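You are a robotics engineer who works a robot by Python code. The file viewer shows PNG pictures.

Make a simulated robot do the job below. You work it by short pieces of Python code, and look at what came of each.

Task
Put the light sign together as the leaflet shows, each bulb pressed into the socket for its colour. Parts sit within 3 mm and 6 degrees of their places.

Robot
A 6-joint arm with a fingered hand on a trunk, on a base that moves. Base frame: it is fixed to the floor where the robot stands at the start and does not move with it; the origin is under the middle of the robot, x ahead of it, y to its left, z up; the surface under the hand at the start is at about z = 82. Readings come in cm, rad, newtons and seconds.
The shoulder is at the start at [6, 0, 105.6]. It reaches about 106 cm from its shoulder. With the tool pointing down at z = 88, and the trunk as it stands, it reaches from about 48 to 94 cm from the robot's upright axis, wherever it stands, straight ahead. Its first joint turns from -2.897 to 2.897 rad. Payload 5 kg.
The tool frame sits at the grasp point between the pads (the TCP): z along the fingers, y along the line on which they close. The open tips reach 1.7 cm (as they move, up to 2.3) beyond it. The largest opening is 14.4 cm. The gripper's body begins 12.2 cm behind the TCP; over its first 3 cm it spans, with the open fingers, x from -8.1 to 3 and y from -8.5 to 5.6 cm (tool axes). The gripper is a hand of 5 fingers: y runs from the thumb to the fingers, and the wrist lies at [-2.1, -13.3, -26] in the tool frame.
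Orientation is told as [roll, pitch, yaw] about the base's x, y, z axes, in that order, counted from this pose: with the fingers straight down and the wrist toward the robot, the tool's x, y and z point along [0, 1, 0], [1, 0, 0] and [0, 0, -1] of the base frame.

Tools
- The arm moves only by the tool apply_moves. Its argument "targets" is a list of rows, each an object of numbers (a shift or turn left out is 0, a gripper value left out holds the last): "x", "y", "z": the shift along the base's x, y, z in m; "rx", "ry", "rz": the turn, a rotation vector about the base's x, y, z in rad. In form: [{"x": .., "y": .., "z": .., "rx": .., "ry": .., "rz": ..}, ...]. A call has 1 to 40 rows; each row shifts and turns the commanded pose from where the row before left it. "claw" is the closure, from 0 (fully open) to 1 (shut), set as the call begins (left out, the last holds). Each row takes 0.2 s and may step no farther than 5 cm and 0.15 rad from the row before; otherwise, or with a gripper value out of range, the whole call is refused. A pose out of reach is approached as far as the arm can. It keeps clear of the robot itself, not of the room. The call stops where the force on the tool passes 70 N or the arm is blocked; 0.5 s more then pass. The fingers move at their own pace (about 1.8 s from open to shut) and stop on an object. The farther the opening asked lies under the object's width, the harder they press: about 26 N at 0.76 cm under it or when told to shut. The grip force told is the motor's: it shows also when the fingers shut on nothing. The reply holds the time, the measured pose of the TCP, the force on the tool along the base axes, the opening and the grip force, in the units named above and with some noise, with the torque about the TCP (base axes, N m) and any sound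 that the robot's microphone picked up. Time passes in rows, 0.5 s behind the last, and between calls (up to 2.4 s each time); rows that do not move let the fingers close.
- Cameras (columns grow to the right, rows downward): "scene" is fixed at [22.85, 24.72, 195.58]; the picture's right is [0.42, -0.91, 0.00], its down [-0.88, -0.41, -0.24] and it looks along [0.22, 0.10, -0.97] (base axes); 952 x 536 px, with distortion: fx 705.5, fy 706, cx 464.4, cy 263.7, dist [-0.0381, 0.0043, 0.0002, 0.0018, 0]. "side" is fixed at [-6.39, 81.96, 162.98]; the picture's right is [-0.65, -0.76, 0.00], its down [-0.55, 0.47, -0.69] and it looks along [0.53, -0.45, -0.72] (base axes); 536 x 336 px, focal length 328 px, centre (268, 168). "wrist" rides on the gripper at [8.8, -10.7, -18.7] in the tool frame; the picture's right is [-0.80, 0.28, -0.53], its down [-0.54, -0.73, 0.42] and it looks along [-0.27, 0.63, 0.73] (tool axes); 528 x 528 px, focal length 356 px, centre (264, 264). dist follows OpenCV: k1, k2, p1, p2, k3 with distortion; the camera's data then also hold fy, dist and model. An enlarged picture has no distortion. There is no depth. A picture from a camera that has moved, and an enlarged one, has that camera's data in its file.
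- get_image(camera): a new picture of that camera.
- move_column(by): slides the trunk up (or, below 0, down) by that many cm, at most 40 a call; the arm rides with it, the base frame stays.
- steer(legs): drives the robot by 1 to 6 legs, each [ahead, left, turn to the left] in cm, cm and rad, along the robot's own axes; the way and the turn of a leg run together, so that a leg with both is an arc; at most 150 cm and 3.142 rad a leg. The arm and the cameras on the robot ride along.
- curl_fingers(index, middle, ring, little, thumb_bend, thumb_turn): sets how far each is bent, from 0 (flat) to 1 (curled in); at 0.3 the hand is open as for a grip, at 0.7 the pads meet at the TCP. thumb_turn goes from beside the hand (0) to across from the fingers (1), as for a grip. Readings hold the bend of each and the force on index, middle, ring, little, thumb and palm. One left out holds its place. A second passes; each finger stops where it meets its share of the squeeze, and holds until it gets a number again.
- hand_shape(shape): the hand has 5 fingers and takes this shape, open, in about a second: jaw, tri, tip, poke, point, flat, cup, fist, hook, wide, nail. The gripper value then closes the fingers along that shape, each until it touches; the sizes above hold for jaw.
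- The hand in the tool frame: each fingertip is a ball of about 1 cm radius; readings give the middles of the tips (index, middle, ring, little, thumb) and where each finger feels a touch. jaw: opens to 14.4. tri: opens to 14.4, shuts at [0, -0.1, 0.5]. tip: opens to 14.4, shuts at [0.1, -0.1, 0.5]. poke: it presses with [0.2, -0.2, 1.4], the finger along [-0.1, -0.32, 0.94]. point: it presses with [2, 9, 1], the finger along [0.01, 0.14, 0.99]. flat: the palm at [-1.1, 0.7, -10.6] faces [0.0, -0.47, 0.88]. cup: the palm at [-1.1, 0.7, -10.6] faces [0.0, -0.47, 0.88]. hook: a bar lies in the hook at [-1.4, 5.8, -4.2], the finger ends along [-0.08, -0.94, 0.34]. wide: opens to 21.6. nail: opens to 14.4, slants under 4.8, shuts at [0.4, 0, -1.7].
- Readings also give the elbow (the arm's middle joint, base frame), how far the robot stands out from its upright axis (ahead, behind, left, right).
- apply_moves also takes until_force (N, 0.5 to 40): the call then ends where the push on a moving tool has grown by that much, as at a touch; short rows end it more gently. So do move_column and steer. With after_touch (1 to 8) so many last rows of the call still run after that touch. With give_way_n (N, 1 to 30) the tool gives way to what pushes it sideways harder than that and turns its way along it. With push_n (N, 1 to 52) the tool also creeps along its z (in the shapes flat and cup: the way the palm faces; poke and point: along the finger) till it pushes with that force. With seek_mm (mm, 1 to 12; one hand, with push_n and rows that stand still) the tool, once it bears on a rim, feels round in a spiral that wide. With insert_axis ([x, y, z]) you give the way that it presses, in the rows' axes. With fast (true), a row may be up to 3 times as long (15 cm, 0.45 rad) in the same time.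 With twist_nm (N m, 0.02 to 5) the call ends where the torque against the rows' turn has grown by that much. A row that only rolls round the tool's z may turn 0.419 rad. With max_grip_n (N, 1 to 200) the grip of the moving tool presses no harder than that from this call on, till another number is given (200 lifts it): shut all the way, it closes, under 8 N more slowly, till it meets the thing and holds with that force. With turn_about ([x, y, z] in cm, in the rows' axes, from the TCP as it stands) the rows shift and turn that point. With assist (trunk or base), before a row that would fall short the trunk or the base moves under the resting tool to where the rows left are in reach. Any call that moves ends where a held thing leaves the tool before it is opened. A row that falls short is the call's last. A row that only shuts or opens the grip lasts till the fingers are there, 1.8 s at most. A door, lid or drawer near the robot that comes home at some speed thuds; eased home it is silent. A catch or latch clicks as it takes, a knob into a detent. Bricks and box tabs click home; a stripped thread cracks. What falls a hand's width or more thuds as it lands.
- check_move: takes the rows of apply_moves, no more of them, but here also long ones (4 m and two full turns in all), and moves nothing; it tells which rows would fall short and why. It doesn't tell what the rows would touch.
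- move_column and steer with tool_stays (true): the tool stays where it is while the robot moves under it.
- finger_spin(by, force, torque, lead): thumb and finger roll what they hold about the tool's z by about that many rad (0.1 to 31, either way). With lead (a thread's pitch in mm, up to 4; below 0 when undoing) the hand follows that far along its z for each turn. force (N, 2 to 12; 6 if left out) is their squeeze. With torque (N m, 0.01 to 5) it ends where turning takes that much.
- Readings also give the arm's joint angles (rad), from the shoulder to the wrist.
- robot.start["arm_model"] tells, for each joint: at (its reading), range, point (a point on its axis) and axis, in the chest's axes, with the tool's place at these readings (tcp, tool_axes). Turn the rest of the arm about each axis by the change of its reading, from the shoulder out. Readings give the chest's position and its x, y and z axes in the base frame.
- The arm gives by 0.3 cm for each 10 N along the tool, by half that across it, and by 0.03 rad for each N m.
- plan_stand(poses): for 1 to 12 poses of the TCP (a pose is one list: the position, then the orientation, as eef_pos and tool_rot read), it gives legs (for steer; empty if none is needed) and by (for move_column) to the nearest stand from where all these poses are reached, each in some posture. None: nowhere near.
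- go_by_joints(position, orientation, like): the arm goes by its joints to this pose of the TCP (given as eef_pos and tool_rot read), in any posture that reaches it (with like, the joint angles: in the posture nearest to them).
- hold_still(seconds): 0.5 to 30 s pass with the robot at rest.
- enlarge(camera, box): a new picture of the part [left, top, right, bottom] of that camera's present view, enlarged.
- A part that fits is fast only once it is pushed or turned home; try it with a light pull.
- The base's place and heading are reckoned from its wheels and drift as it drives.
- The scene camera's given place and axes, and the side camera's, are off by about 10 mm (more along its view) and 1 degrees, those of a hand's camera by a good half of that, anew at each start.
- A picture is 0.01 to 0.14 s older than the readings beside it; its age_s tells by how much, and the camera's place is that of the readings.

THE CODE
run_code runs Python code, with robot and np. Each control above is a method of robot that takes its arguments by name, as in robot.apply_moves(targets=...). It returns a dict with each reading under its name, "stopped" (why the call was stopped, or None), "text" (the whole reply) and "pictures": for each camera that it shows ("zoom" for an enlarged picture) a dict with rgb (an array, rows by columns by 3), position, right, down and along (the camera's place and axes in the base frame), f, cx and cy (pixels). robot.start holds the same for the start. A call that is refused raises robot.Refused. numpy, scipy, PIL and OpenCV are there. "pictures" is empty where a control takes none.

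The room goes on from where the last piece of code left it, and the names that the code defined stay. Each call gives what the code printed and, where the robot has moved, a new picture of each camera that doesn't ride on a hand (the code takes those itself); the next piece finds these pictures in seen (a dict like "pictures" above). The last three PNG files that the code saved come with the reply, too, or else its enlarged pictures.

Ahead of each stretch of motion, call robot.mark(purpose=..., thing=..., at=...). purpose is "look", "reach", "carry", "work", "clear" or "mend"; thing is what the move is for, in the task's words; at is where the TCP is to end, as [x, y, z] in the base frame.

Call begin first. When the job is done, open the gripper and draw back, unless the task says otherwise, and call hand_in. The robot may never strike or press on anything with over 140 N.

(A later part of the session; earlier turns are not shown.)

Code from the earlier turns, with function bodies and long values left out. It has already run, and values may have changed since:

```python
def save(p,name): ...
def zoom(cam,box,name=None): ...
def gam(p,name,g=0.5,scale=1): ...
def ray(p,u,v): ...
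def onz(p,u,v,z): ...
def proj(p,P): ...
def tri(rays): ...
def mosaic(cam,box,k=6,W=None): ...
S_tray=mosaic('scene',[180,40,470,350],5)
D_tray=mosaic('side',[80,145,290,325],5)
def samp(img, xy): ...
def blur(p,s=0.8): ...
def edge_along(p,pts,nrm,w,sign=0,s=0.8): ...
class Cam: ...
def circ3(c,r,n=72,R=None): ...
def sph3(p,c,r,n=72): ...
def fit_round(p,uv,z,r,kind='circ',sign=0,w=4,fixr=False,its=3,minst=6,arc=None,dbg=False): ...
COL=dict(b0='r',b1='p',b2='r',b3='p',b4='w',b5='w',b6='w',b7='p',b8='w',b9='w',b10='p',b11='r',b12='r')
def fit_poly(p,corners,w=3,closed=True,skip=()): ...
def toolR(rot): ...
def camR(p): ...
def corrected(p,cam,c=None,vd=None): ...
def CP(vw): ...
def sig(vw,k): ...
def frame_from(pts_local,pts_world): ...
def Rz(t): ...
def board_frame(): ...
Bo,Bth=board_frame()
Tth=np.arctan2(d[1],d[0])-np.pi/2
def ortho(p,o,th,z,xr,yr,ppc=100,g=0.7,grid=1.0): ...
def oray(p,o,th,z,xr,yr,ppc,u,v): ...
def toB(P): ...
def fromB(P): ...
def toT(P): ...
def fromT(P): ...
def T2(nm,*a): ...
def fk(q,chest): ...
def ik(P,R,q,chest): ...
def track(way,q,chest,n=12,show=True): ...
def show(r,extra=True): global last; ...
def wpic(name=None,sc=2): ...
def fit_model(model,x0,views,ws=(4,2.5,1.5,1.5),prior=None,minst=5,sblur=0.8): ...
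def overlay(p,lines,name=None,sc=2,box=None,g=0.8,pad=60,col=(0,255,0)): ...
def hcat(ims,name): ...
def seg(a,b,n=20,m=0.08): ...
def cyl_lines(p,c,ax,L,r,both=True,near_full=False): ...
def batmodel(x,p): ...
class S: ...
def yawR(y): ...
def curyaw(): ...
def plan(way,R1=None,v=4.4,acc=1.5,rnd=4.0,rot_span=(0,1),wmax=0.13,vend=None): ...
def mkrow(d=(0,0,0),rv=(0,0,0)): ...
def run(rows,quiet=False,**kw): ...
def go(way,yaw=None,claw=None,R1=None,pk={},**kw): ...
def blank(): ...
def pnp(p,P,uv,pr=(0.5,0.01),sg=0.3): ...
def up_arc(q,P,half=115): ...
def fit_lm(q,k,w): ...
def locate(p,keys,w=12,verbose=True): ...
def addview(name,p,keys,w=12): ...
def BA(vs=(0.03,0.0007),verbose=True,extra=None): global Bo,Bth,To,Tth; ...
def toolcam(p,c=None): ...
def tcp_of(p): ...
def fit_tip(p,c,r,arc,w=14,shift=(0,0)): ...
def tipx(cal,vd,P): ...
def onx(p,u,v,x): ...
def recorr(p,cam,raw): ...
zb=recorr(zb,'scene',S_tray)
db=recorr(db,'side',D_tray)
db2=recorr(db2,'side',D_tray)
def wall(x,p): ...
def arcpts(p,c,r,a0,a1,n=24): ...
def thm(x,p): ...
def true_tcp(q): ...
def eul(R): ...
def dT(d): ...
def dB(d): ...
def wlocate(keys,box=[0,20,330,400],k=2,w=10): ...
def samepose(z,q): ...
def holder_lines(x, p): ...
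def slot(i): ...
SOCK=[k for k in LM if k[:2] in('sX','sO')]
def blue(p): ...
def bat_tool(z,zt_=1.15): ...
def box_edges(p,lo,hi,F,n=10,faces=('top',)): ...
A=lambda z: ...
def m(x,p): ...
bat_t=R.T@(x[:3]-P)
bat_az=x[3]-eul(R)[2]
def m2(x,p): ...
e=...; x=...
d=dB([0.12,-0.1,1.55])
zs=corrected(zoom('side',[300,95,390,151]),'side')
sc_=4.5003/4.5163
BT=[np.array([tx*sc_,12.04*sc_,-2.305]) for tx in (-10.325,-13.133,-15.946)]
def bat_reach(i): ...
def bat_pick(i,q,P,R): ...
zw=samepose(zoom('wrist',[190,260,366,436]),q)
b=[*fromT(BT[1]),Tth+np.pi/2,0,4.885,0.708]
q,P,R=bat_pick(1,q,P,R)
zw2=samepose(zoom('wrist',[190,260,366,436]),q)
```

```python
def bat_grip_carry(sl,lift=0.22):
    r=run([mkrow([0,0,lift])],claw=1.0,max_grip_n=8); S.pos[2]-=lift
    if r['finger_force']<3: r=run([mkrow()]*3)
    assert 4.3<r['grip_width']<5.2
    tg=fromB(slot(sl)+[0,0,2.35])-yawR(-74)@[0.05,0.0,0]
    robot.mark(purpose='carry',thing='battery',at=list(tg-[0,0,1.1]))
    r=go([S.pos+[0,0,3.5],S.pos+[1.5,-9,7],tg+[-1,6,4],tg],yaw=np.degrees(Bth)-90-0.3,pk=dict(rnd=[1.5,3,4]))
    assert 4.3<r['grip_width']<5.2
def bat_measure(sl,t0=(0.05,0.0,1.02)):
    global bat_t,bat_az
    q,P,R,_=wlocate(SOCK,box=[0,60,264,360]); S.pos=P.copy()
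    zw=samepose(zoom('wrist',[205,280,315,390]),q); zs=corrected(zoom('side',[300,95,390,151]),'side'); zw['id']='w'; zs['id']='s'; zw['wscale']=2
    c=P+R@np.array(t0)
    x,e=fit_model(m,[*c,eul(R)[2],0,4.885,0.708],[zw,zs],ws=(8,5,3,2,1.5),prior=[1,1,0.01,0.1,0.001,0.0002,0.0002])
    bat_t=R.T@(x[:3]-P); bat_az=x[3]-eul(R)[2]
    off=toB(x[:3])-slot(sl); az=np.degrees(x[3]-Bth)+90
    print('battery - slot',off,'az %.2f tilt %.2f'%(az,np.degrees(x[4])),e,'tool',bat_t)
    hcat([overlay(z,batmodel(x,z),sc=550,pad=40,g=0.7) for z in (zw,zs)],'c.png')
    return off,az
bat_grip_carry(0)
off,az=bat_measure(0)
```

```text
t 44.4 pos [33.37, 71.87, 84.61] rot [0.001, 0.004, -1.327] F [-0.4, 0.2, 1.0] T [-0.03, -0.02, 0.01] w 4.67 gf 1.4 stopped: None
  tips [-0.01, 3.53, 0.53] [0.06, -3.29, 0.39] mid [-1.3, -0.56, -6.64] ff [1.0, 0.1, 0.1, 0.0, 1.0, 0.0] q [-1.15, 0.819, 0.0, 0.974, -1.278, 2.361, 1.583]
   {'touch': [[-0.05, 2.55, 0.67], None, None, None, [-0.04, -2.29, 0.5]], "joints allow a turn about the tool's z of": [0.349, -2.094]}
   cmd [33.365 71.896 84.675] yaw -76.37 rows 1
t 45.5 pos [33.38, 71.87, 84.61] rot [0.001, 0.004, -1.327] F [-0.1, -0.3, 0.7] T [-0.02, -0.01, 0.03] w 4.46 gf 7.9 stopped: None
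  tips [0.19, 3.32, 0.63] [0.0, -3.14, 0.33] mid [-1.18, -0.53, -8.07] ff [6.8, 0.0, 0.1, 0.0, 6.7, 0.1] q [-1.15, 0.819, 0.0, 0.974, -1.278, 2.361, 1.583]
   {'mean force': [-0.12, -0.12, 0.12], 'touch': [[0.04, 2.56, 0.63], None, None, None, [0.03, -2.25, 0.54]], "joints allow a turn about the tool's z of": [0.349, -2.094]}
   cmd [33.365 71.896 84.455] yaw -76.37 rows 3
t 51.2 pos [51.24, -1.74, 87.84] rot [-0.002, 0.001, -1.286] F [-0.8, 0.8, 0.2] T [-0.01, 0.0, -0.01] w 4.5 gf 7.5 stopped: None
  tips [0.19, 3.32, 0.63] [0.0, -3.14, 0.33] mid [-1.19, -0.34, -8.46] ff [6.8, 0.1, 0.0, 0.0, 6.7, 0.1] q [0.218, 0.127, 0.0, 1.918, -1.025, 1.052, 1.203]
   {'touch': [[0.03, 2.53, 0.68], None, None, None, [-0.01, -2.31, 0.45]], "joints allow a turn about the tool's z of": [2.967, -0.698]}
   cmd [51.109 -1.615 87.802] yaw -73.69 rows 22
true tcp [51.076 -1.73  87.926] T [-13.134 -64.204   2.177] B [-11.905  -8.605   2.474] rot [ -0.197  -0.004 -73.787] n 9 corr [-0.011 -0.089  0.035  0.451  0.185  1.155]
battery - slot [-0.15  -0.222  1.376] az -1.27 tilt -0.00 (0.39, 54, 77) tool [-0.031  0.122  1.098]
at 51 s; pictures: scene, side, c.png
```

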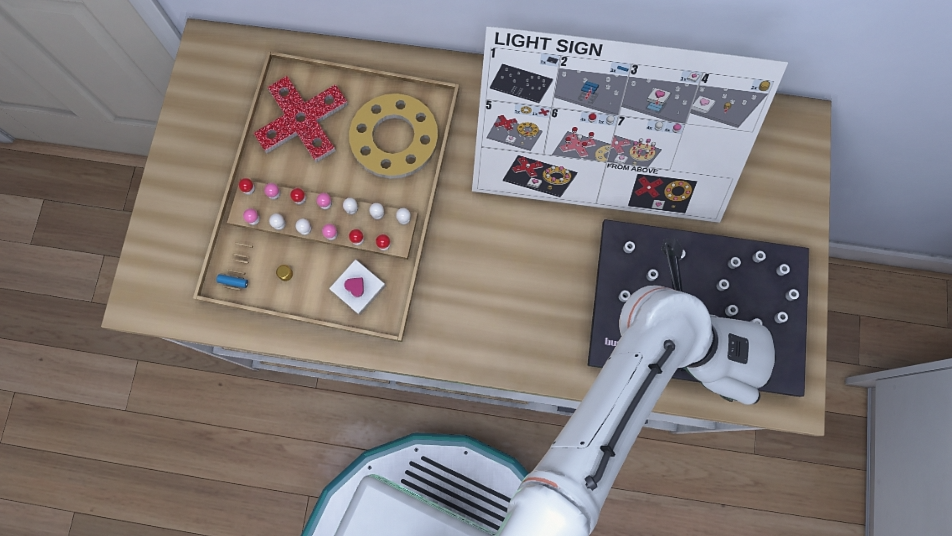

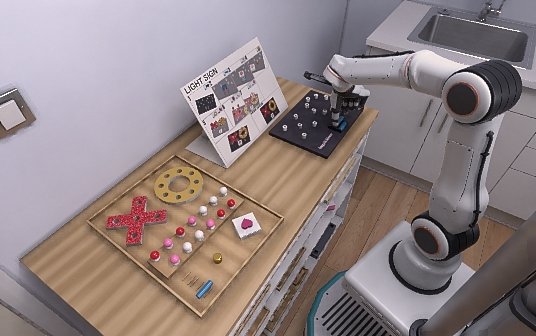

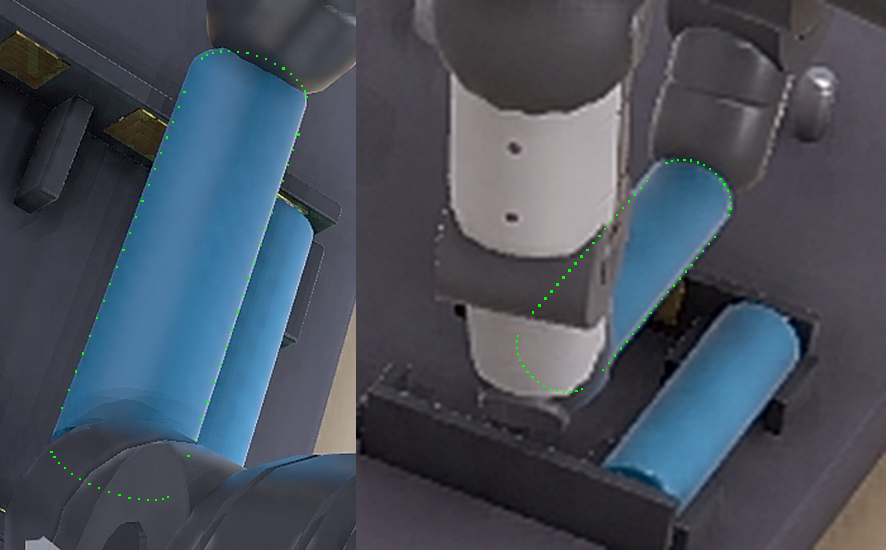

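```python
def m(x,p):
    L=batmodel(x,p)
    if p['id']=='w':
        u=proj(p,L[2])[:,0]; end=L[2][:4] if u[0]<u[-1] else L[2][-4:]
        return [L[0][2:],L[1][2:],end,end]
    i=np.argmax([proj(p,l).mean(0)[0] for l in L[:2]]); return [L[i][6:],L[2],L[1-i][-3:]]
def bat_measure(sl):
    global bat_t,bat_az
    q,P,R,_=wlocate(SOCK,box=[0,60,264,360]); S.pos=P.copy()
    ft=np.array(last['fingertips']); t0=[0.5*(ft[0,0]+ft[4,0])-0.05,0.5*(ft[0,1]+ft[4,1])+0.11,1.04]
    zw=samepose(zoom('wrist',[205,280,315,390]),q); zs=corrected(zoom('side',[300,95,390,151]),'side'); zw['id']='w'; zs['id']='s'; zw['wscale']=2
    c=P+R@np.array(t0)
    x,e=fit_model(m,[*c,eul(R)[2],0,4.885,0.715],[zw,zs],ws=(6,4,3,2,1.5),prior=[1,1,0.03,0.1,0.02,0.0002,0.0002])
    bat_t=R.T@(x[:3]-P); bat_az=x[3]-eul(R)[2]
    off=toB(x[:3])-slot(sl); az=np.degrees(x[3]-Bth)+90
    print('battery - slot',off,'az %.2f tilt %.2f'%(az,np.degrees(x[4])),e,'tool',bat_t,'guess',t0)
    hcat([overlay(z,batmodel(x,z),sc=550,pad=40,g=0.7) for z in (zw,zs)],'c.png')
    return off,az
off,az=bat_measure(0)
```

```text
true tcp [51.076 -1.73  87.926] T [-13.134 -64.204   2.177] B [-11.905  -8.605   2.474] rot [ -0.197  -0.003 -73.787] n 9 corr [-0.011 -0.089  0.035  0.456  0.188  1.153]
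battery - slot [-0.148 -0.259  1.38 ] az -0.62 tilt -0.61 (0.35, 73, 84) tool [-0.028  0.159  1.094] guess [np.float64(0.045), np.float64(0.19999999999999984), 1.04]
at 51 s; pictures: c.png
```

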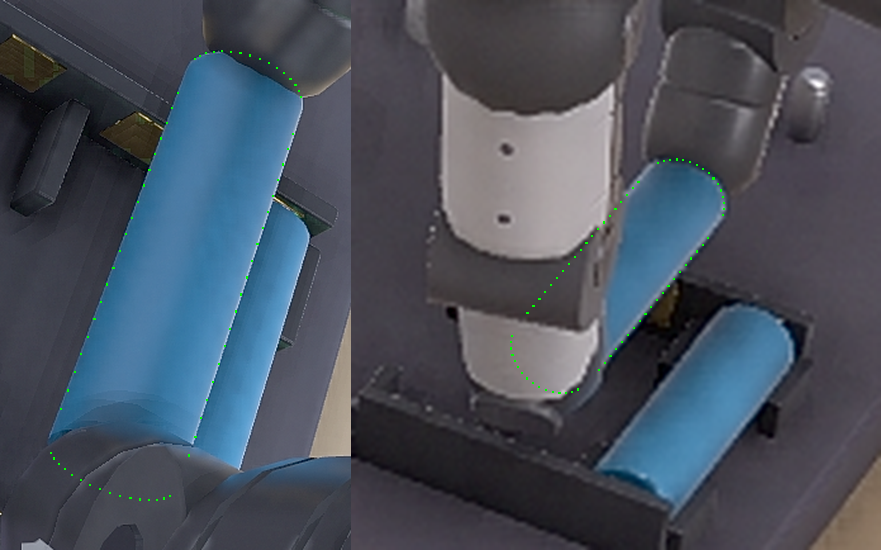

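```python
def bat_place(sl,off,az):
    d=dB([-off[0],0.02-off[1],0.78-off[2]]); rz=-np.radians(az)
    run([mkrow(d*0.5,[0,0,rz/2]),mkrow(d*0.5,[0,0,rz/2]),mkrow()],quiet=True)
    q,P,R,_=wlocate(SOCK,box=[0,60,264,360]); S.pos=P.copy()
    o=toB(P+R@bat_t)-slot(sl); print('battery - slot',o,'az',np.degrees(bat_az+eul(R)[2]-Bth)+90)
    assert abs(o[0])<0.2 and abs(o[1])<0.22
    r=run([mkrow(dB([-o[0],0.02-o[1],-0.15]))]+[mkrow([0,0,-0.12])]*6,until_force=2.0)
    q,P,R,_=wlocate(SOCK,box=[0,60,264,360]); S.pos=P.copy()
    o=toB(P+R@bat_t)-slot(sl); print('battery - slot',o)
    assert o[2]<0.4
    robot.mark(purpose='clear',thing='battery',at=list(S.pos))
    r=run([mkrow()],claw=0.6)
    zw=samepose(zoom('wrist',[195,280,305,390]),q); zs=corrected(zoom('side',[300,95,390,151]),'side')
    b=[*fromB(slot(sl)+[0,0,-0.05]),Bth-np.pi/2,0,4.885,0.708]
    hcat([overlay(z,batmodel(b,z),sc=500,pad=80,g=0.6) for z in (zw,zs)],'c.png')
bat_place(0,off,az)
```

```text
t 51.9 pos [51.08, -1.47, 87.23] rot [-0.003, 0.0, -1.276] F [-0.5, -0.3, 0.1] T [0.03, -0.04, 0.0] w 4.5 gf 7.4 stopped: None
   {'touch': [[0.08, 2.56, 0.57], None, None, None, [0.0, -2.28, 0.55]], "joints allow a turn about the tool's z of": [2.967, -0.698]}
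   cmd [51.137 -1.42  87.325] yaw -73.07 rows 3
true tcp [51.023 -1.392 87.271] T [-13.105 -63.864   1.522] B [-11.858  -8.266   1.819] rot [ -0.318   0.009 -73.228] n 9 corr [ 0.081 -0.04   0.094 -1.33  -2.011  0.053]
battery - slot [-0.102  0.079  0.725] az -0.056541920687251945
t 54.0 pos [51.28, -1.45, 86.49] rot [-0.003, 0.001, -1.276] F [-0.5, -0.2, 0.5] T [-0.02, 0.02, -0.05] w 4.5 gf 7.5 stopped: stopped in row 7: the force on the tool changed by as much as was asked; the commanded pose now lies on the row's line, as far along as the tool got
  tips [0.19, 3.32, 0.63] [0.0, -3.14, 0.33] mid [-1.19, -0.34, -8.46] ff [7.2, 0.0, 0.1, 0.1, 6.7, 0.0] q [0.213, 0.143, 0.0, 1.934, -1.031, 1.023, 1.236]
   {'touch': [[0.14, 2.6, 0.67], None, None, None, [0.0, -2.37, 0.54]], "joints allow a turn about the tool's z of": [2.967, -0.698], 'stopped in row 7': "the force on the tool changed by as much as was asked; the commanded pose now lies on the row's line, as far along as the tool got"}
   cmd [51.138 -1.42  86.401] yaw -73.07 rows 7
true tcp [51.228 -1.481 86.6  ] T [-12.928 -63.998   0.852] B [-11.688  -8.41    1.148] rot [ -0.252  -0.025 -73.291] n 9 corr [-0.034 -0.042 -0.024  1.214  0.684  0.027]
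battery - slot [ 0.07  -0.065  0.055]
t 55.5 pos [51.28, -1.45, 86.46] rot [-0.003, 0.001, -1.276] F [0.1, 0.4, 0.1] T [0.03, 0.01, 0.03] w 5.65 gf 0.0 stopped: None
  tips [0.0, 3.96, 0.58] [0.03, -4.02, 0.44] mid [-1.22, -0.5, -6.74] ff [0.0, 0.1, 0.1, 0.0, 0.0, 0.1] q [0.213, 0.143, 0.0, 1.934, -1.031, 1.023, 1.236]
   {'mean force': [0.08, 0.03, 0.18], "joints allow a turn about the tool's z of": [2.967, -0.698]}
   cmd [51.228 -1.481 86.6  ] yaw -73.07 rows 1
at 56 s; pictures: scene, side, c.png
```

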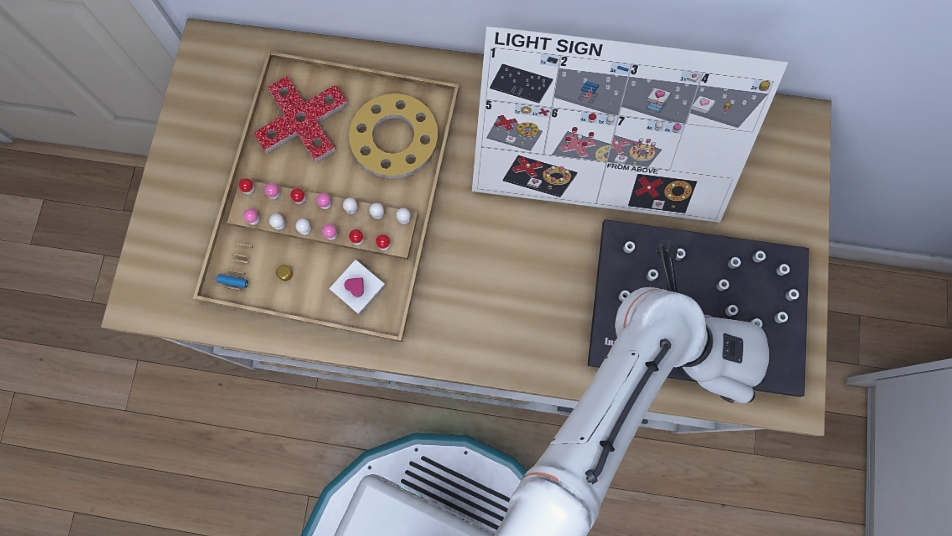

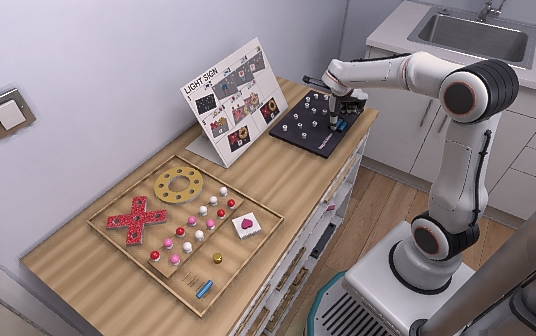

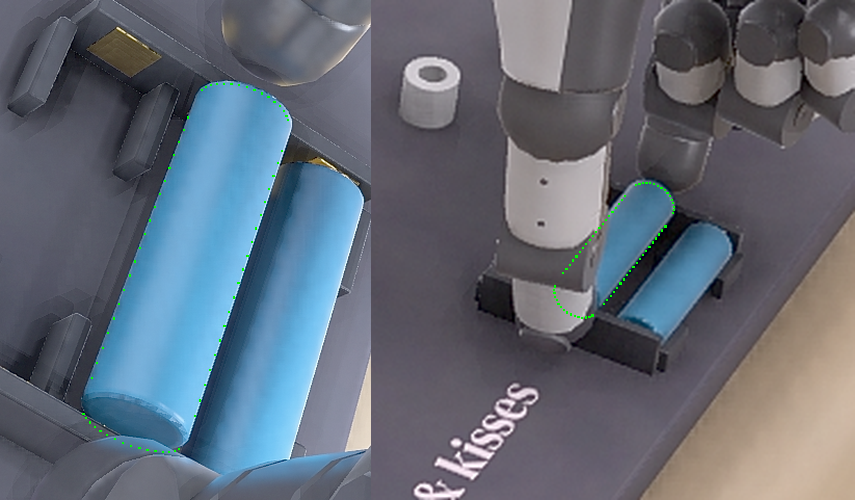

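```python
def bat_press(sl):
    robot.mark(purpose='work',thing='battery',at=list(fromB(slot(sl)+[0,0,1.7])))
    d=fromB(slot(sl)+[-0.04,0,2.7])-S.pos
    run([mkrow([0,0,0.6]),mkrow(d-[0,0,0.9]),mkrow([0,0,0.3])],quiet=True)
    r=run([mkrow()]*2+[mkrow([0,0,-0.2])]*3+[mkrow([0,0,-0.14])]*6,claw=0.92,until_force=14)
    q,P,R,W6=wlocate(SOCK,box=[0,60,264,360])
    if r['stopped']: S.pos=P-[0,0,0.4]
    zw=samepose(zoom('wrist',[195,280,305,390]),q); zs=corrected(zoom('side',[300,95,390,151]),'side')
    b=[*fromB(slot(sl)+[0,0.03,-0.65]),Bth-np.pi/2,0,4.885,0.708]
    hcat([overlay(z,batmodel(b,z),sc=500,pad=80,g=0.6) for z in (zw,zs)],'c.png')
    return r
r=bat_press(0)
```

```text
t 56.5 pos [51.19, -1.58, 87.99] rot [-0.003, 0.001, -1.276] F [-0.3, -0.1, 0.0] T [0.0, -0.01, -0.01] w 5.65 gf 0.1 stopped: None
   {"joints allow a turn about the tool's z of": [3.142, -0.698]}
   cmd [51.119 -1.613 88.152] yaw -73.07 rows 3
t 60.9 pos [51.36, -1.58, 86.97] rot [0.001, 0.002, -1.277] F [1.3, 0.1, 4.3] T [0.01, -0.02, -0.01] w 0.84 gf 0.0 stopped: stopped in row 11: the held thing left the tool; the commanded pose is now the measured one
  tips [0.09, 1.36, 0.62] [-0.03, -1.61, 0.4] mid [-1.27, -0.65, -6.78] ff [2.0, 0.0, 0.0, 0.0, 2.6, 0.0] q [0.216, 0.136, 0.0, 1.93, -1.023, 1.026, 1.22]
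   {'touch': [[-0.01, 1.39, 1.67], None, None, None, [-0.01, -2.0, 1.71]], "joints allow a turn about the tool's z of": [2.967, -0.698], 'heard': 'snap', 'stopped in row 11': 'the held thing left the tool; the commanded pose is now the measured one'}
   cmd [51.119 -1.613 86.712] yaw -73.07 rows 11
true tcp [51.198 -1.536 87.109] T [-12.969 -64.045   1.361] B [-11.732  -8.454   1.657] rot [ -0.023   0.102 -73.171] n 9 corr [ 0.13  -0.076  0.045  0.461  0.511  1.214]
at 61 s; pictures: scene, side, c.png
```

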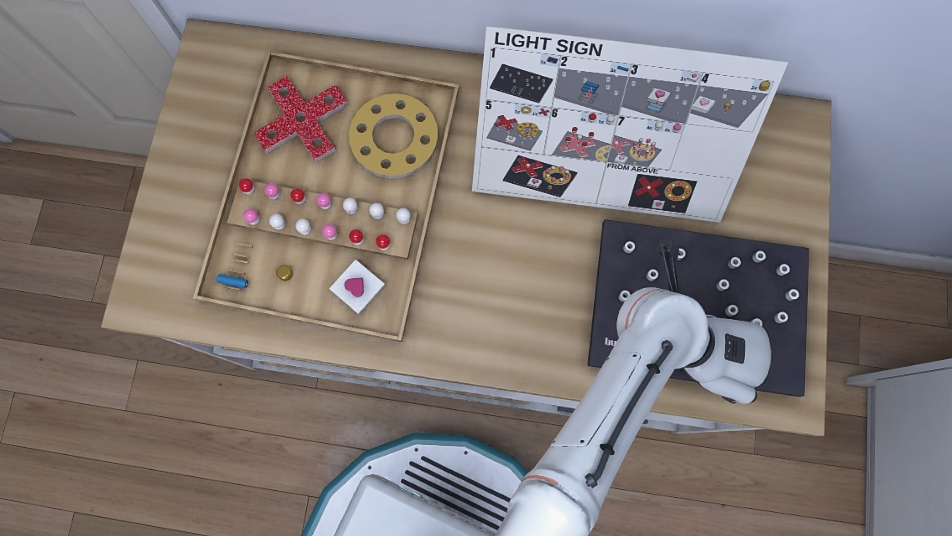

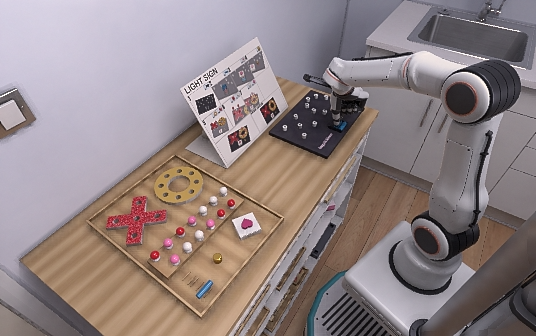

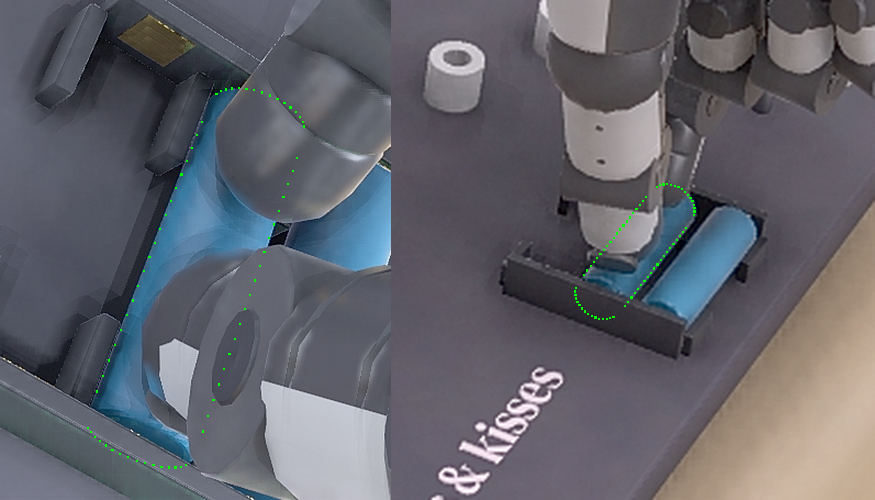

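```python
S.pos=np.array([51.2,-1.54,87.05])
q,P,R=bat_reach(2)
zw=samepose(zoom('wrist',[190,260,366,436]),q); b=[*fromT(BT[2]),Tth+np.pi/2,0,4.885,0.708]
x,e=fit_model(lambda x,p:batmodel(x,p)[:2]+[batmodel(x,p)[3]],b,[zw],ws=(4,2,1.5),prior=[1,1,0.001,0.1,0.001,0.0002,0.0002]); print('seen - model',x-b,e)
assert np.abs(x-b)[:2].max()<0.15
BT[2][0]-=0.08
q,P,R=bat_pick(2,q,P,R)
t=toT(P); print(t-BT[2]); assert abs(t[0]-BT[2][0])<0.3 and t[2]<-1.05
bat_grip_carry(1,lift=0.05 if last['stopped'] else 0.2)
off,az=bat_measure(1)
```

```text
t 65.7 pos [30.39, 71.32, 85.77] rot [-0.003, -0.003, -1.336] F [-0.4, -0.1, 0.0] T [-0.01, 0.02, -0.01] w 5.86 gf 0.1 stopped: None
  tips [0.01, 3.99, 0.63] [0.01, -4.22, 0.43] mid [-1.3, -0.55, -6.72] ff [0.0, 0.0, 0.0, 0.0, 0.0, 0.0] q [-1.185, 0.761, 0.0, 1.042, -1.274, 2.389, 1.606]
   {"joints allow a turn about the tool's z of": [0.349, -2.094]}
   cmd [30.486 71.258 85.948] yaw -76.37 rows 22
true tcp [30.402 71.32  85.914] T [-16.007  11.66    0.166] B [-10.831  67.306   0.462] rot [ -0.384  -0.135 -76.692] n 6 corr [0.084 0.09  0.009 2.085 1.377 0.726]
seen - model [-0.014  0.002  0.    -0.002 -0.     0.     0.   ] (0.23, 44, 58)
corr [ 0.049 -0.254  0.   ]
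t 67.9 pos [30.46, 71.1, 84.46] rot [-0.003, -0.002, -1.334] F [1.0, 0.9, 0.0] T [0.01, 0.03, 0.01] w 5.87 gf 0.1 stopped: stopped in row 9: the force on the tool changed by as much as was asked; the commanded pose now lies on the row's line, as far along as the tool got
  tips [0.01, 3.99, 0.63] [0.01, -4.22, 0.43] mid [-1.3, -0.55, -6.72] ff [0.1, 0.1, 0.0, 0.1, 0.0, 0.1] q [-1.183, 0.759, 0.0, 1.079, -1.227, 2.325, 1.663]
   {"joints allow a turn about the tool's z of": [0.524, -2.094], 'stopped in row 9': "the force on the tool changed by as much as was asked; the commanded pose now lies on the row's line, as far along as the tool got"}
   cmd [30.45  71.067 84.198] yaw -76.37 rows 10
true tcp [30.393 71.104 84.468] T [-16.067  11.453  -1.28 ] B [-10.901  67.102  -0.983] rot [ -0.279  -0.035 -76.641] n 4 corr [0.148 0.05  0.089 0.66  0.212 1.429]
[-0.097 -0.545  1.025]
t 69.4 pos [30.46, 71.1, 84.46] rot [-0.003, -0.002, -1.336] F [0.0, -0.6, 0.4] T [-0.02, 0.02, -0.02] w 4.58 gf 8.1 stopped: None
  tips [0.01, 3.32, 0.61] [0.0, -3.29, 0.35] mid [-1.2, -0.59, -7.55] ff [7.1, 0.0, 0.0, 0.0, 7.0, 0.0] q [-1.183, 0.759, 0.0, 1.079, -1.225, 2.325, 1.663]
   {'touch': [[-0.01, 2.66, 0.52], None, None, None, [0.0, -2.38, 0.41]], "joints allow a turn about the tool's z of": [0.524, -2.094]}
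   cmd [30.393 71.104 84.518] yaw -76.37 rows 1
t 74.2 pos [52.95, -1.17, 87.71] rot [-0.003, 0.006, -1.285] F [0.5, 0.1, -0.2] T [0.01, -0.04, 0.02] w 4.57 gf 8.2 stopped: None
  tips [0.01, 3.32, 0.61] [0.01, -3.36, 0.45] mid [-1.19, -0.28, -8.41] ff [6.7, 0.0, 0.0, 0.0, 6.7, 0.0] q [0.204, 0.173, 0.0, 1.861, -1.016, 1.072, 1.19]
   {'touch': [[0.01, 2.47, 0.56], None, None, None, [0.14, -2.35, 0.43]], "joints allow a turn about the tool's z of": [1.92, -0.698]}
   cmd [52.867 -1.09  87.802] yaw -73.69 rows 22
true tcp [52.843 -1.285 87.829] T [-11.312 -64.189   2.081] B [-10.084  -8.684   2.378] rot [ -0.245   0.425 -73.687] n 8 corr [-0.021 -0.005  0.07   1.279  1.483  2.001]
battery - slot [ 0.123 -0.266  1.393] az -0.06 tilt -1.26 (0.27, 67, 83) tool [0.256 0.092 0.983] guess [np.float64(-0.04), np.float64(0.08999999999999998), 1.04]
at 74 s; pictures: scene, side, c.png
```

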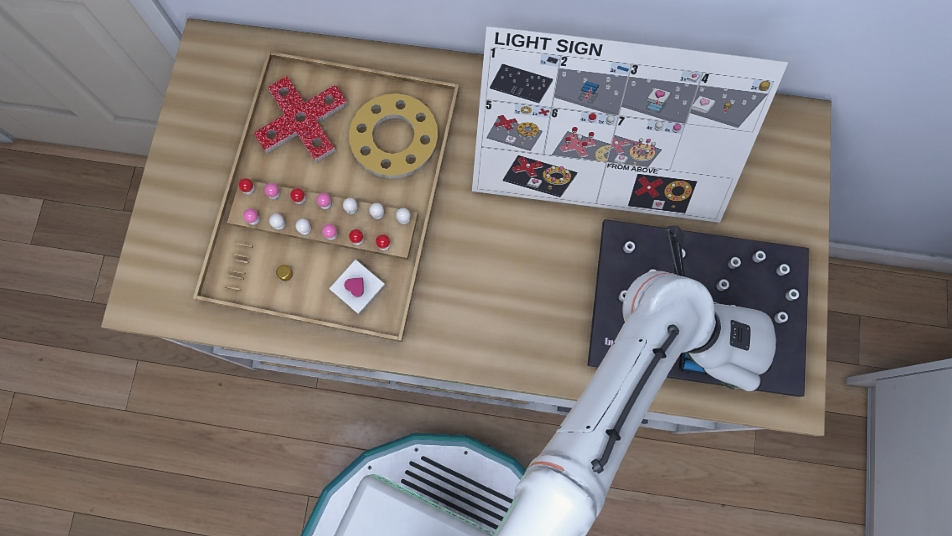

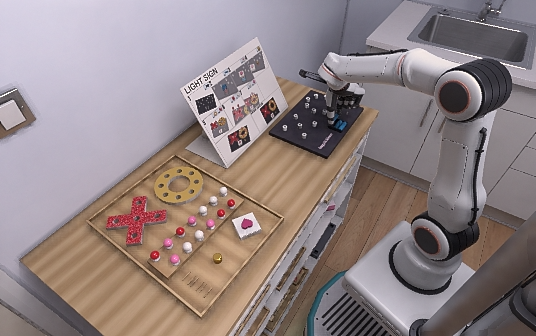

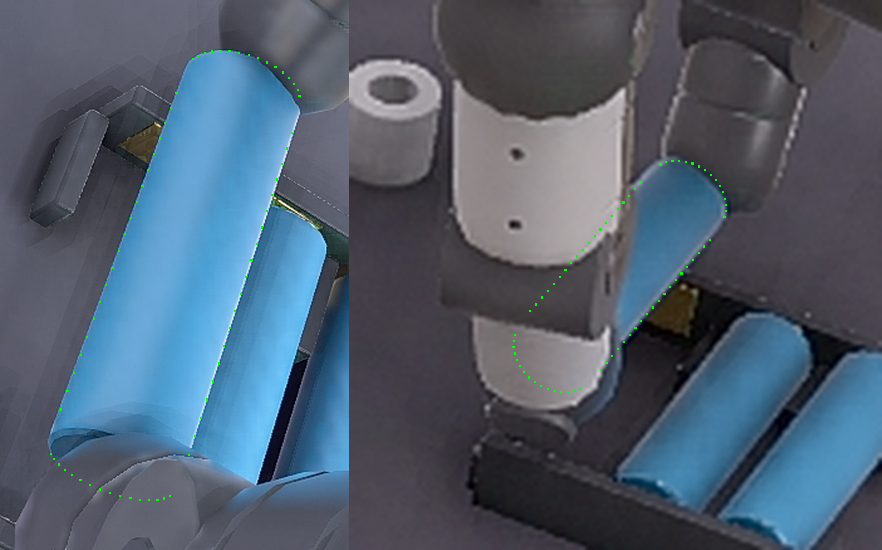

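```python
bat_place(1,off,az)
```

```text
t 74.9 pos [52.74, -0.91, 87.06] rot [-0.004, 0.001, -1.284] F [0.4, -0.1, -0.6] T [-0.02, -0.01, -0.03] w 4.57 gf 8.2 stopped: None
   {'touch': [[0.06, 2.53, 0.57], None, None, None, [0.2, -2.41, 0.38]], "joints allow a turn about the tool's z of": [2.094, -0.698]}
   cmd [52.644 -1.047 87.217] yaw -73.63 rows 3
true tcp [52.643 -1.027 87.195] T [-11.445 -63.891   1.447] B [-10.202  -8.38    1.743] rot [ -0.226   0.173 -73.698] n 8 corr [-0.097 -0.091  0.082 -0.069  1.506  0.76 ]
battery - slot [0.005 0.034 0.759] az -0.06767812033113785
t 76.8 pos [52.77, -1.1, 86.52] rot [-0.004, 0.001, -1.284] F [2.0, 0.6, 1.1] T [-0.05, -0.04, 0.01] w 4.67 gf 8.5 stopped: stopped in row 7: the force on the tool changed by as much as was asked; the commanded pose now lies on the row's line, as far along as the tool got
  tips [0.05, 3.18, 0.56] [0.04, -3.31, 0.41] mid [-1.19, -0.28, -8.41] ff [8.0, 0.0, 0.0, 0.0, 6.9, 0.0] q [0.199, 0.182, 0.0, 1.885, -1.031, 1.049, 1.234]
   {'touch': [[0.0, 2.46, 0.57], None, None, None, [-0.01, -2.42, 0.5]], "joints allow a turn about the tool's z of": [2.967, -0.698], 'stopped in row 7': "the force on the tool changed by as much as was asked; the commanded pose now lies on the row's line, as far along as the tool got"}
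   cmd [52.642 -1.043 86.325] yaw -73.63 rows 7
true tcp [52.722 -1.064 86.623] T [-11.378 -63.945   0.874] B [-10.137  -8.437   1.171] rot [ -0.207   0.114 -73.699] n 8 corr [-0.051 -0.07   0.122 -0.739 -0.716  0.202]
battery - slot [ 0.07  -0.024  0.187]
t 78.3 pos [52.89, -0.97, 86.42] rot [-0.004, 0.003, -1.284] F [0.3, 0.4, 0.1] T [0.02, -0.02, -0.01] w 5.78 gf 0.0 stopped: None
  tips [-0.04, 3.8, 0.54] [-0.03, -3.88, 0.38] mid [-1.16, -0.5, -7.23] ff [0.1, 0.0, 0.1, 0.0, 0.1, 0.0] q [0.197, 0.183, 0.0, 1.885, -1.03, 1.049, 1.236]
   {'mean force': [-0.01, -0.46, 0.71], "joints allow a turn about the tool's z of": [2.967, -0.698]}
   cmd [52.722 -1.064 86.623] yaw -73.63 rows 1
at 79 s; pictures: scene, side, c.png
```

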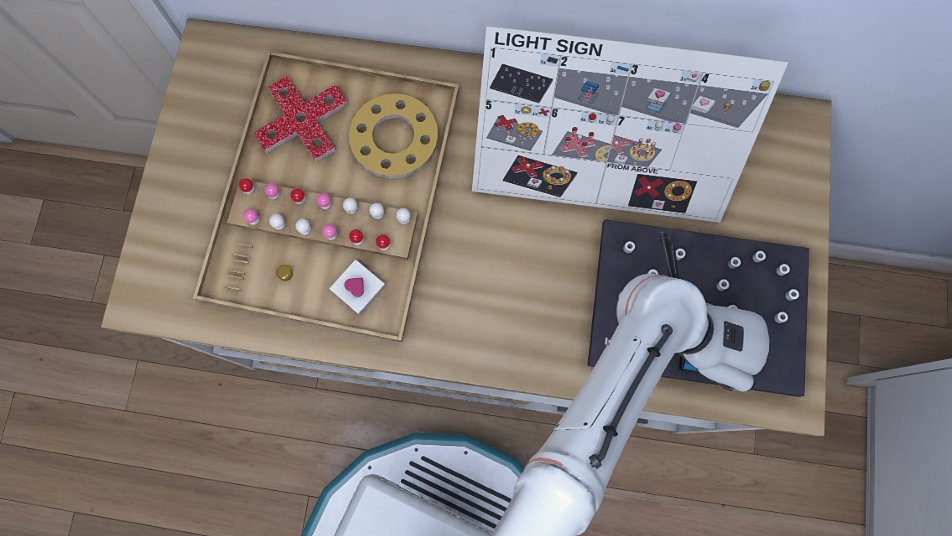

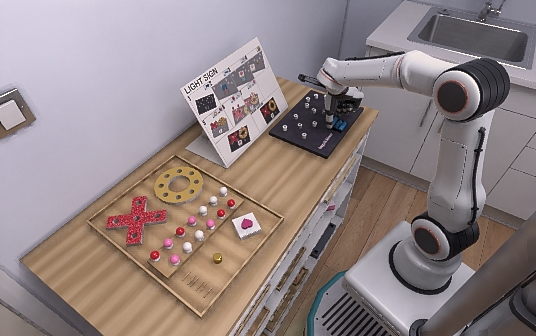

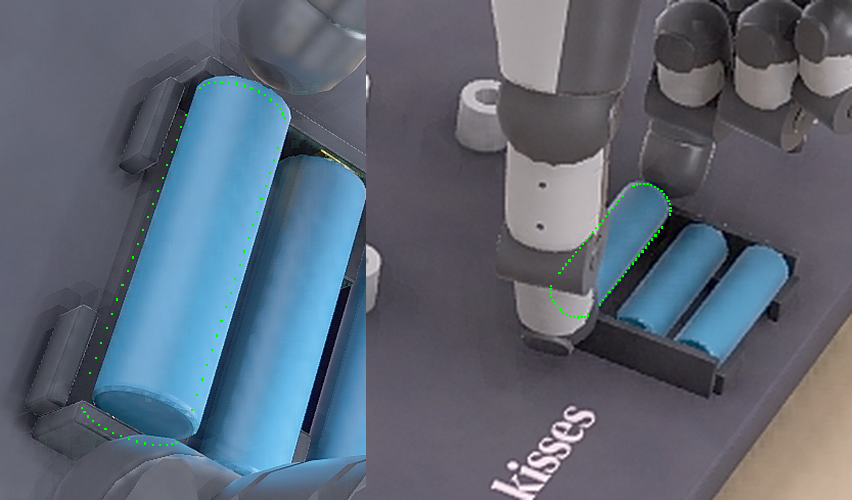

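```python
S.pos=np.array([52.8,-1.03,86.55])
r=bat_press(1)
```

```text
t 79.6 pos [52.91, -0.95, 88.09] rot [-0.002, 0.003, -1.284] F [-0.1, 0.5, 0.0] T [0.02, 0.0, 0.0] w 5.86 gf 0.0 stopped: None
   {"joints allow a turn about the tool's z of": [1.92, -0.698]}
   cmd [52.877 -1.088 88.152] yaw -73.63 rows 3
t 83.2 pos [52.91, -1.09, 87.0] rot [-0.002, 0.0, -1.283] F [-0.4, 1.3, 6.2] T [0.05, 0.02, 0.01] w 1.2 gf 0.1 stopped: None
  tips [0.1, 1.5, 0.58] [0.0, -1.71, 0.44] mid [-1.15, -0.47, -6.61] ff [3.8, 0.0, 0.0, 0.0, 2.8, 0.0] q [0.197, 0.178, 0.0, 1.876, -1.028, 1.056, 1.223]
   {'touch': [[0.28, 1.68, 1.66], None, None, None, [0.08, -2.08, 1.73]], "joints allow a turn about the tool's z of": [2.094, -0.698], 'heard': 'snap'}
   cmd [52.877 -1.088 86.712] yaw -73.63 rows 11
true tcp [52.889 -1.048 87.133] T [-11.212 -63.969   1.385] B [-9.972 -8.47   1.682] rot [ -0.066   0.047 -73.597] n 8 corr [-0.076  0.013  0.102  0.277 -0.92  -1.853]
at 83 s; pictures: scene, side, c.png
```

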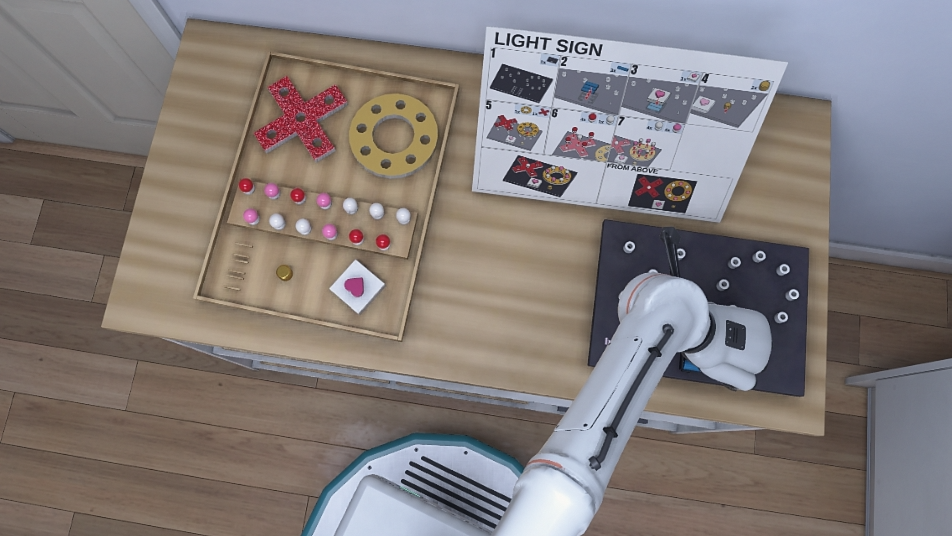

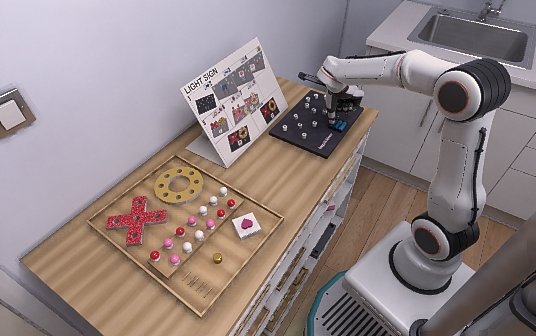

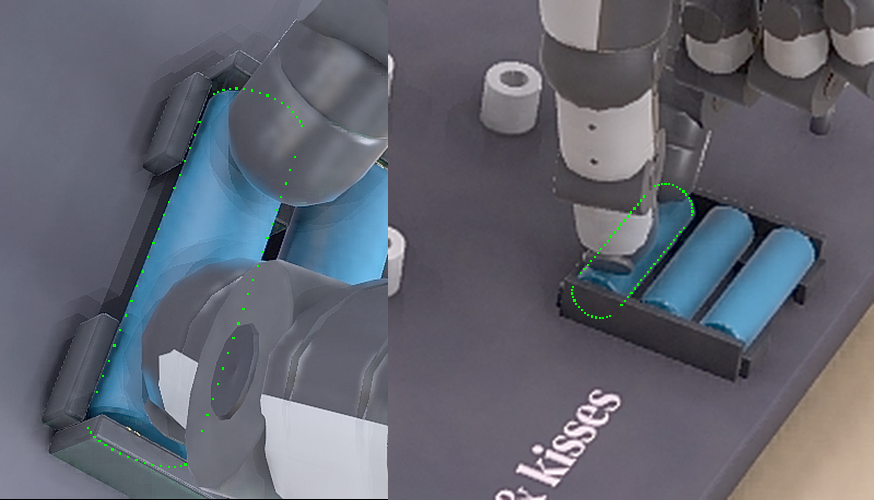

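```python
zb=recorr(zb,'scene',S_tray); db=recorr(db,'side',D_tray); db2=recorr(db2,'side',D_tray)
def boxlines(p,c,R,a,b,h,n=20,which=None):
    """box with top centre c, half sizes a,b, height h; returns the top edges and the visible bottom edges"""
    out=[]; cs=[np.array(v) for v in [(a,b),(-a,b),(-a,-b),(a,-b)]]; F=lambda v,z:np.array(c)+R@np.array([v[0],v[1],z])
    for i in range(4):
        u,v=cs[i],cs[(i+1)%4]; nrm=R@np.r_[(u+v)/np.linalg.norm(u+v),0]; vis=(p['position']-F((u+v)/2,0))@nrm
        if vis<0: out.append(seg(F(u,0),F(v,0),n))
        elif vis>0.12*np.linalg.norm(p['position']-c): out.append(seg(F(u,-h),F(v,-h),n))
    return out
def covmodel(x,p): return boxlines(p,x[:3],Rz(x[3]),x[4],x[5],x[6])
views=[CP('S_tray'),db2,CP('W2')]
c0=fromT([-12.85,-8.62,-1.22])
COV,e=fit_model(covmodel,[*c0,np.radians(-14.8),3.17,3.2,1.8],views,ws=(5,3,2,1.5),prior=[1,1,1,1,1,1,0.05]); print(COV,toT(COV[:3]),np.degrees(COV[3]),e)
def rcyl(p,c,r,h,rt=None,n=20):
    """upright cylinder with top centre c: far top arc, silhouettes, near bottom arc"""
    v=p['position']-np.array(c); a0=np.arctan2(v[1],v[0]); e=lambda a:np.stack([np.cos(a),np.sin(a),0*a],1); z=np.array([0,0,1.])
    out=[c+(rt or r)*e(a0+np.pi+np.linspace(-1.3,1.3,n)),c-h*z+r*e(a0+np.linspace(-1.3,1.3,n))]
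    if np.linalg.norm(v[:2])>0.3*v[2]:
        for s in(1,-1):
            o=r*e(np.array([a0+s*np.arccos(r/np.linalg.norm(v[:2]))]))[0]; out.append(seg(c+o,c+o-h*z,8,0.15))
    return out
def knobmodel(x,p): return rcyl(p,x[:3]-[0,0,x[6]],x[3],x[4]-x[6])[1:]+[circ3(x[:3],x[5],30)]
KN,e=fit_model(knobmodel,[*fromT([-12.83,3.82,-1.22]),1.2,1.8,1.0,0.2],[zb,db],ws=(4,3,2,1.5),prior=[1,1,1,1,0.1,1,0.001]); print(KN,toT(KN[:3]),e)
hcat([overlay(p,covmodel(COV,p),sc=400,pad=20) for p in views]+[overlay(p,knobmodel(KN,p),sc=300,pad=20) for p in (zb,db)],'a.png')
```

```text
[38.162 52.394 84.59  -0.262  3.277  3.187  1.461] [-12.927  -8.561  -1.159] -15.00580994580118 (0.15, 153, 185)
[35.296 64.455 84.616  1.192  1.869  1.037  0.2  ] [-12.869   3.835  -1.132] (0.15, 97, 119)
at 83 s; pictures: a.png
```

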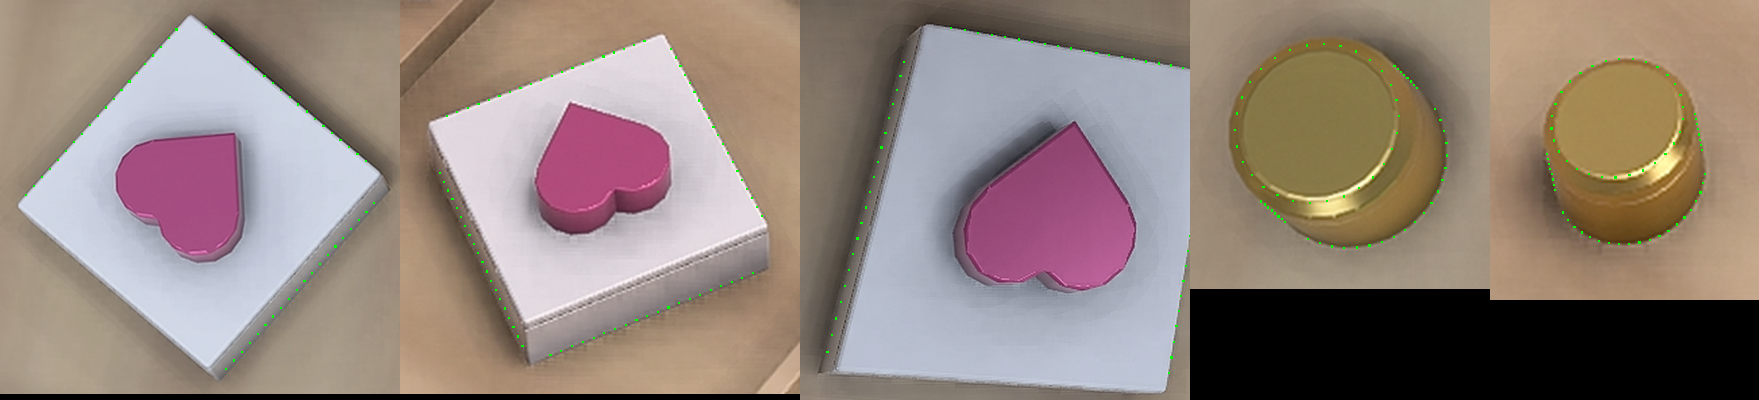

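```python
def toplines(c,R,a,b,n=20):
    cs=[(a,b),(-a,b),(-a,-b),(a,-b)]; F=lambda v:np.array(c)+R@np.array([v[0],v[1],0])
    return [seg(F(cs[i]),F(cs[(i+1)%4]),n) for i in range(4)]
zf=fromT([0,0,-3.0])[2]
def covmodel(x,p): return boxlines(p,x[:3],Rz(x[3]),x[4],x[5],x[2]-zf)
COV,e=fit_model(covmodel,[*fromT([-12.85,-8.6,-1.2]),np.radians(-15),3.2,3.2],views,ws=(2.5,2,1.5,1.5)); print(COV,toT(COV[:3]),np.degrees(COV[3]),e)
hcat([overlay(p,covmodel(COV,p),sc=450,pad=20) for p in views],'a.png')
cy_=np.degrees(COV[3])+90
tg=np.array([COV[0],COV[1],zf+2.0+3.0])
rows=plan([S.pos+[0,0,6],tg+[2,-8,5],tg],yawR(cy_),rnd=3.5,rot_span=(0.04,0.93))
print(len(rows),robot.check_move(targets=rows)['text'])
```

```text
[38.27  52.36  84.592 -0.262  3.163  3.186] [-12.83   -8.62   -1.156] -15.018370861504293 (0.09, 135, 153)
26 every row is in reach
fingertips at the last pose, as now bent (base frame): [[38.6, 53.9, 87.0], [39.3, 51.7, 94.2], [41.4, 50.6, 95.4], [43.0, 50.0, 96.3], [37.8, 50.8, 87.2]]
at 83 s; pictures: scene, side, a.png
```

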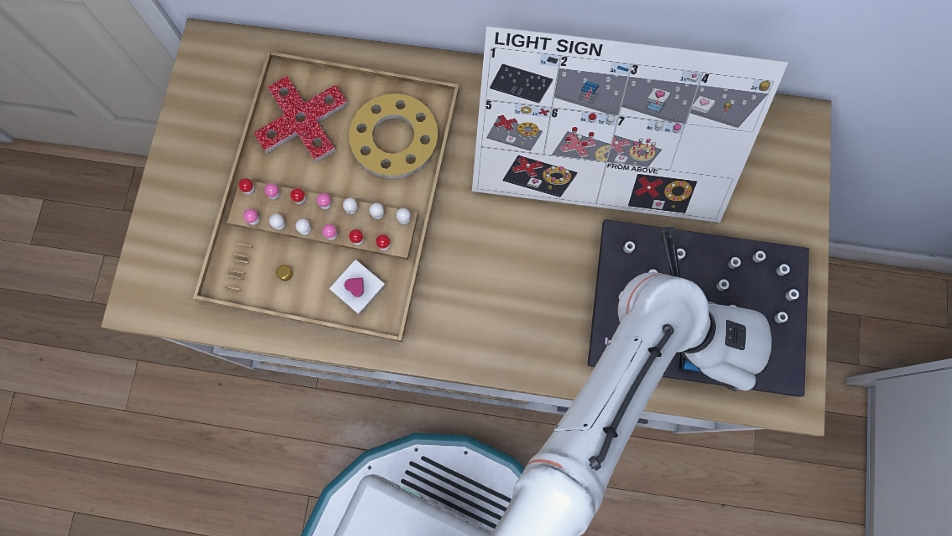

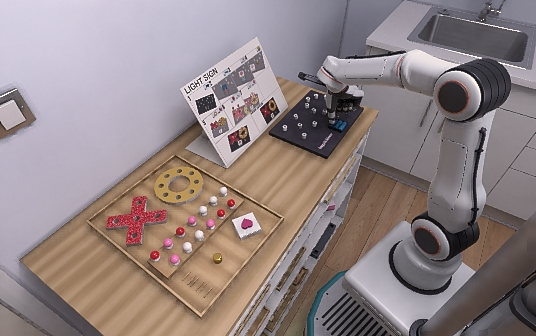

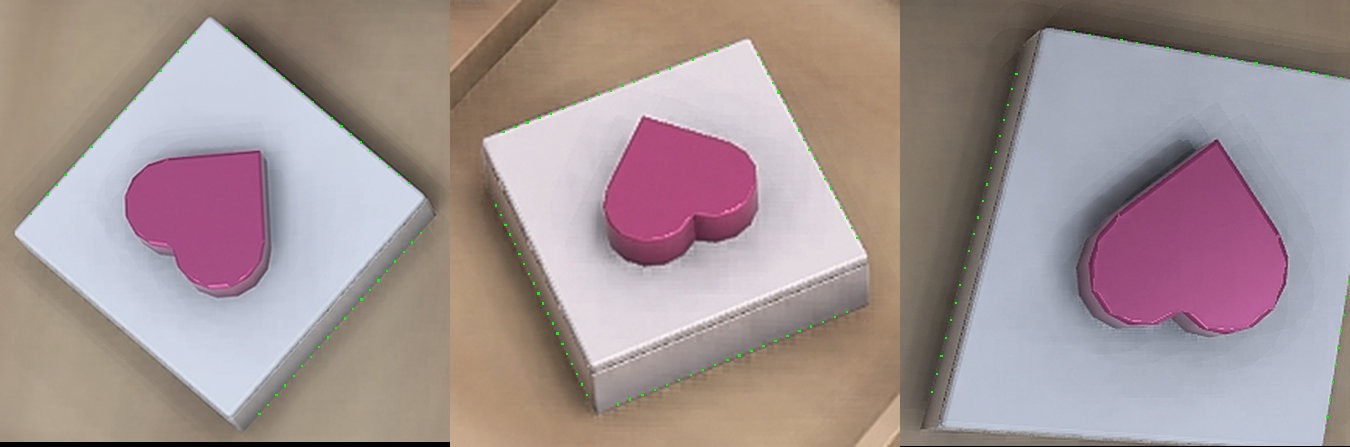

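```python
robot.mark(purpose='reach',thing='heart cover',at=[COV[0],COV[1],zf+1.9])
run(rows,claw=0.44)
W7=mosaic('wrist',[0,20,330,440],3); W7['last']=last
q=addview('W7',W7,list(COL)+['O%d'%i for i in range(8)]); P,R=true_tcp(q); print(P,P-COV[:3],np.degrees(eul(R)))
overlay(q,covmodel(COV,q),'a.png',sc=0.7,box=[0,0,1000,1300])
zc=corrected(zoom('scene',[640,310,800,400]),'scene'); gam(zc,'b.png',0.7,0.8)
```

```text
t 88.8 pos [38.25, 52.7, 87.76] rot [-0.001, 0.006, 1.311] F [0.7, 0.3, 0.3] T [-0.01, -0.03, -0.01] w 7.63 gf 0.1 stopped: None
  tips [-0.03, 4.98, 0.48] [0.06, -5.04, 0.36] mid [-1.15, -0.47, -6.61] ff [0.1, 0.0, 0.0, 0.1, 0.0, 0.0] q [-0.464, -0.012, 0.0, 2.08, 0.487, 0.873, -1.532]
   {"joints allow a turn about the tool's z of": [0.349, -1.396]}
   cmd [38.27  52.36  87.748] yaw 74.98 rows 26
located with ['b7', 'b8'] rms 0.03 corr [-0.023  0.357  0.025 -1.472 -1.022  3.56 ]
[38.315 52.668 87.649] [0.045 0.309 3.057] [-0.271  0.312 75.223]
at 89 s; pictures: scene, side, a.png, b.png
```

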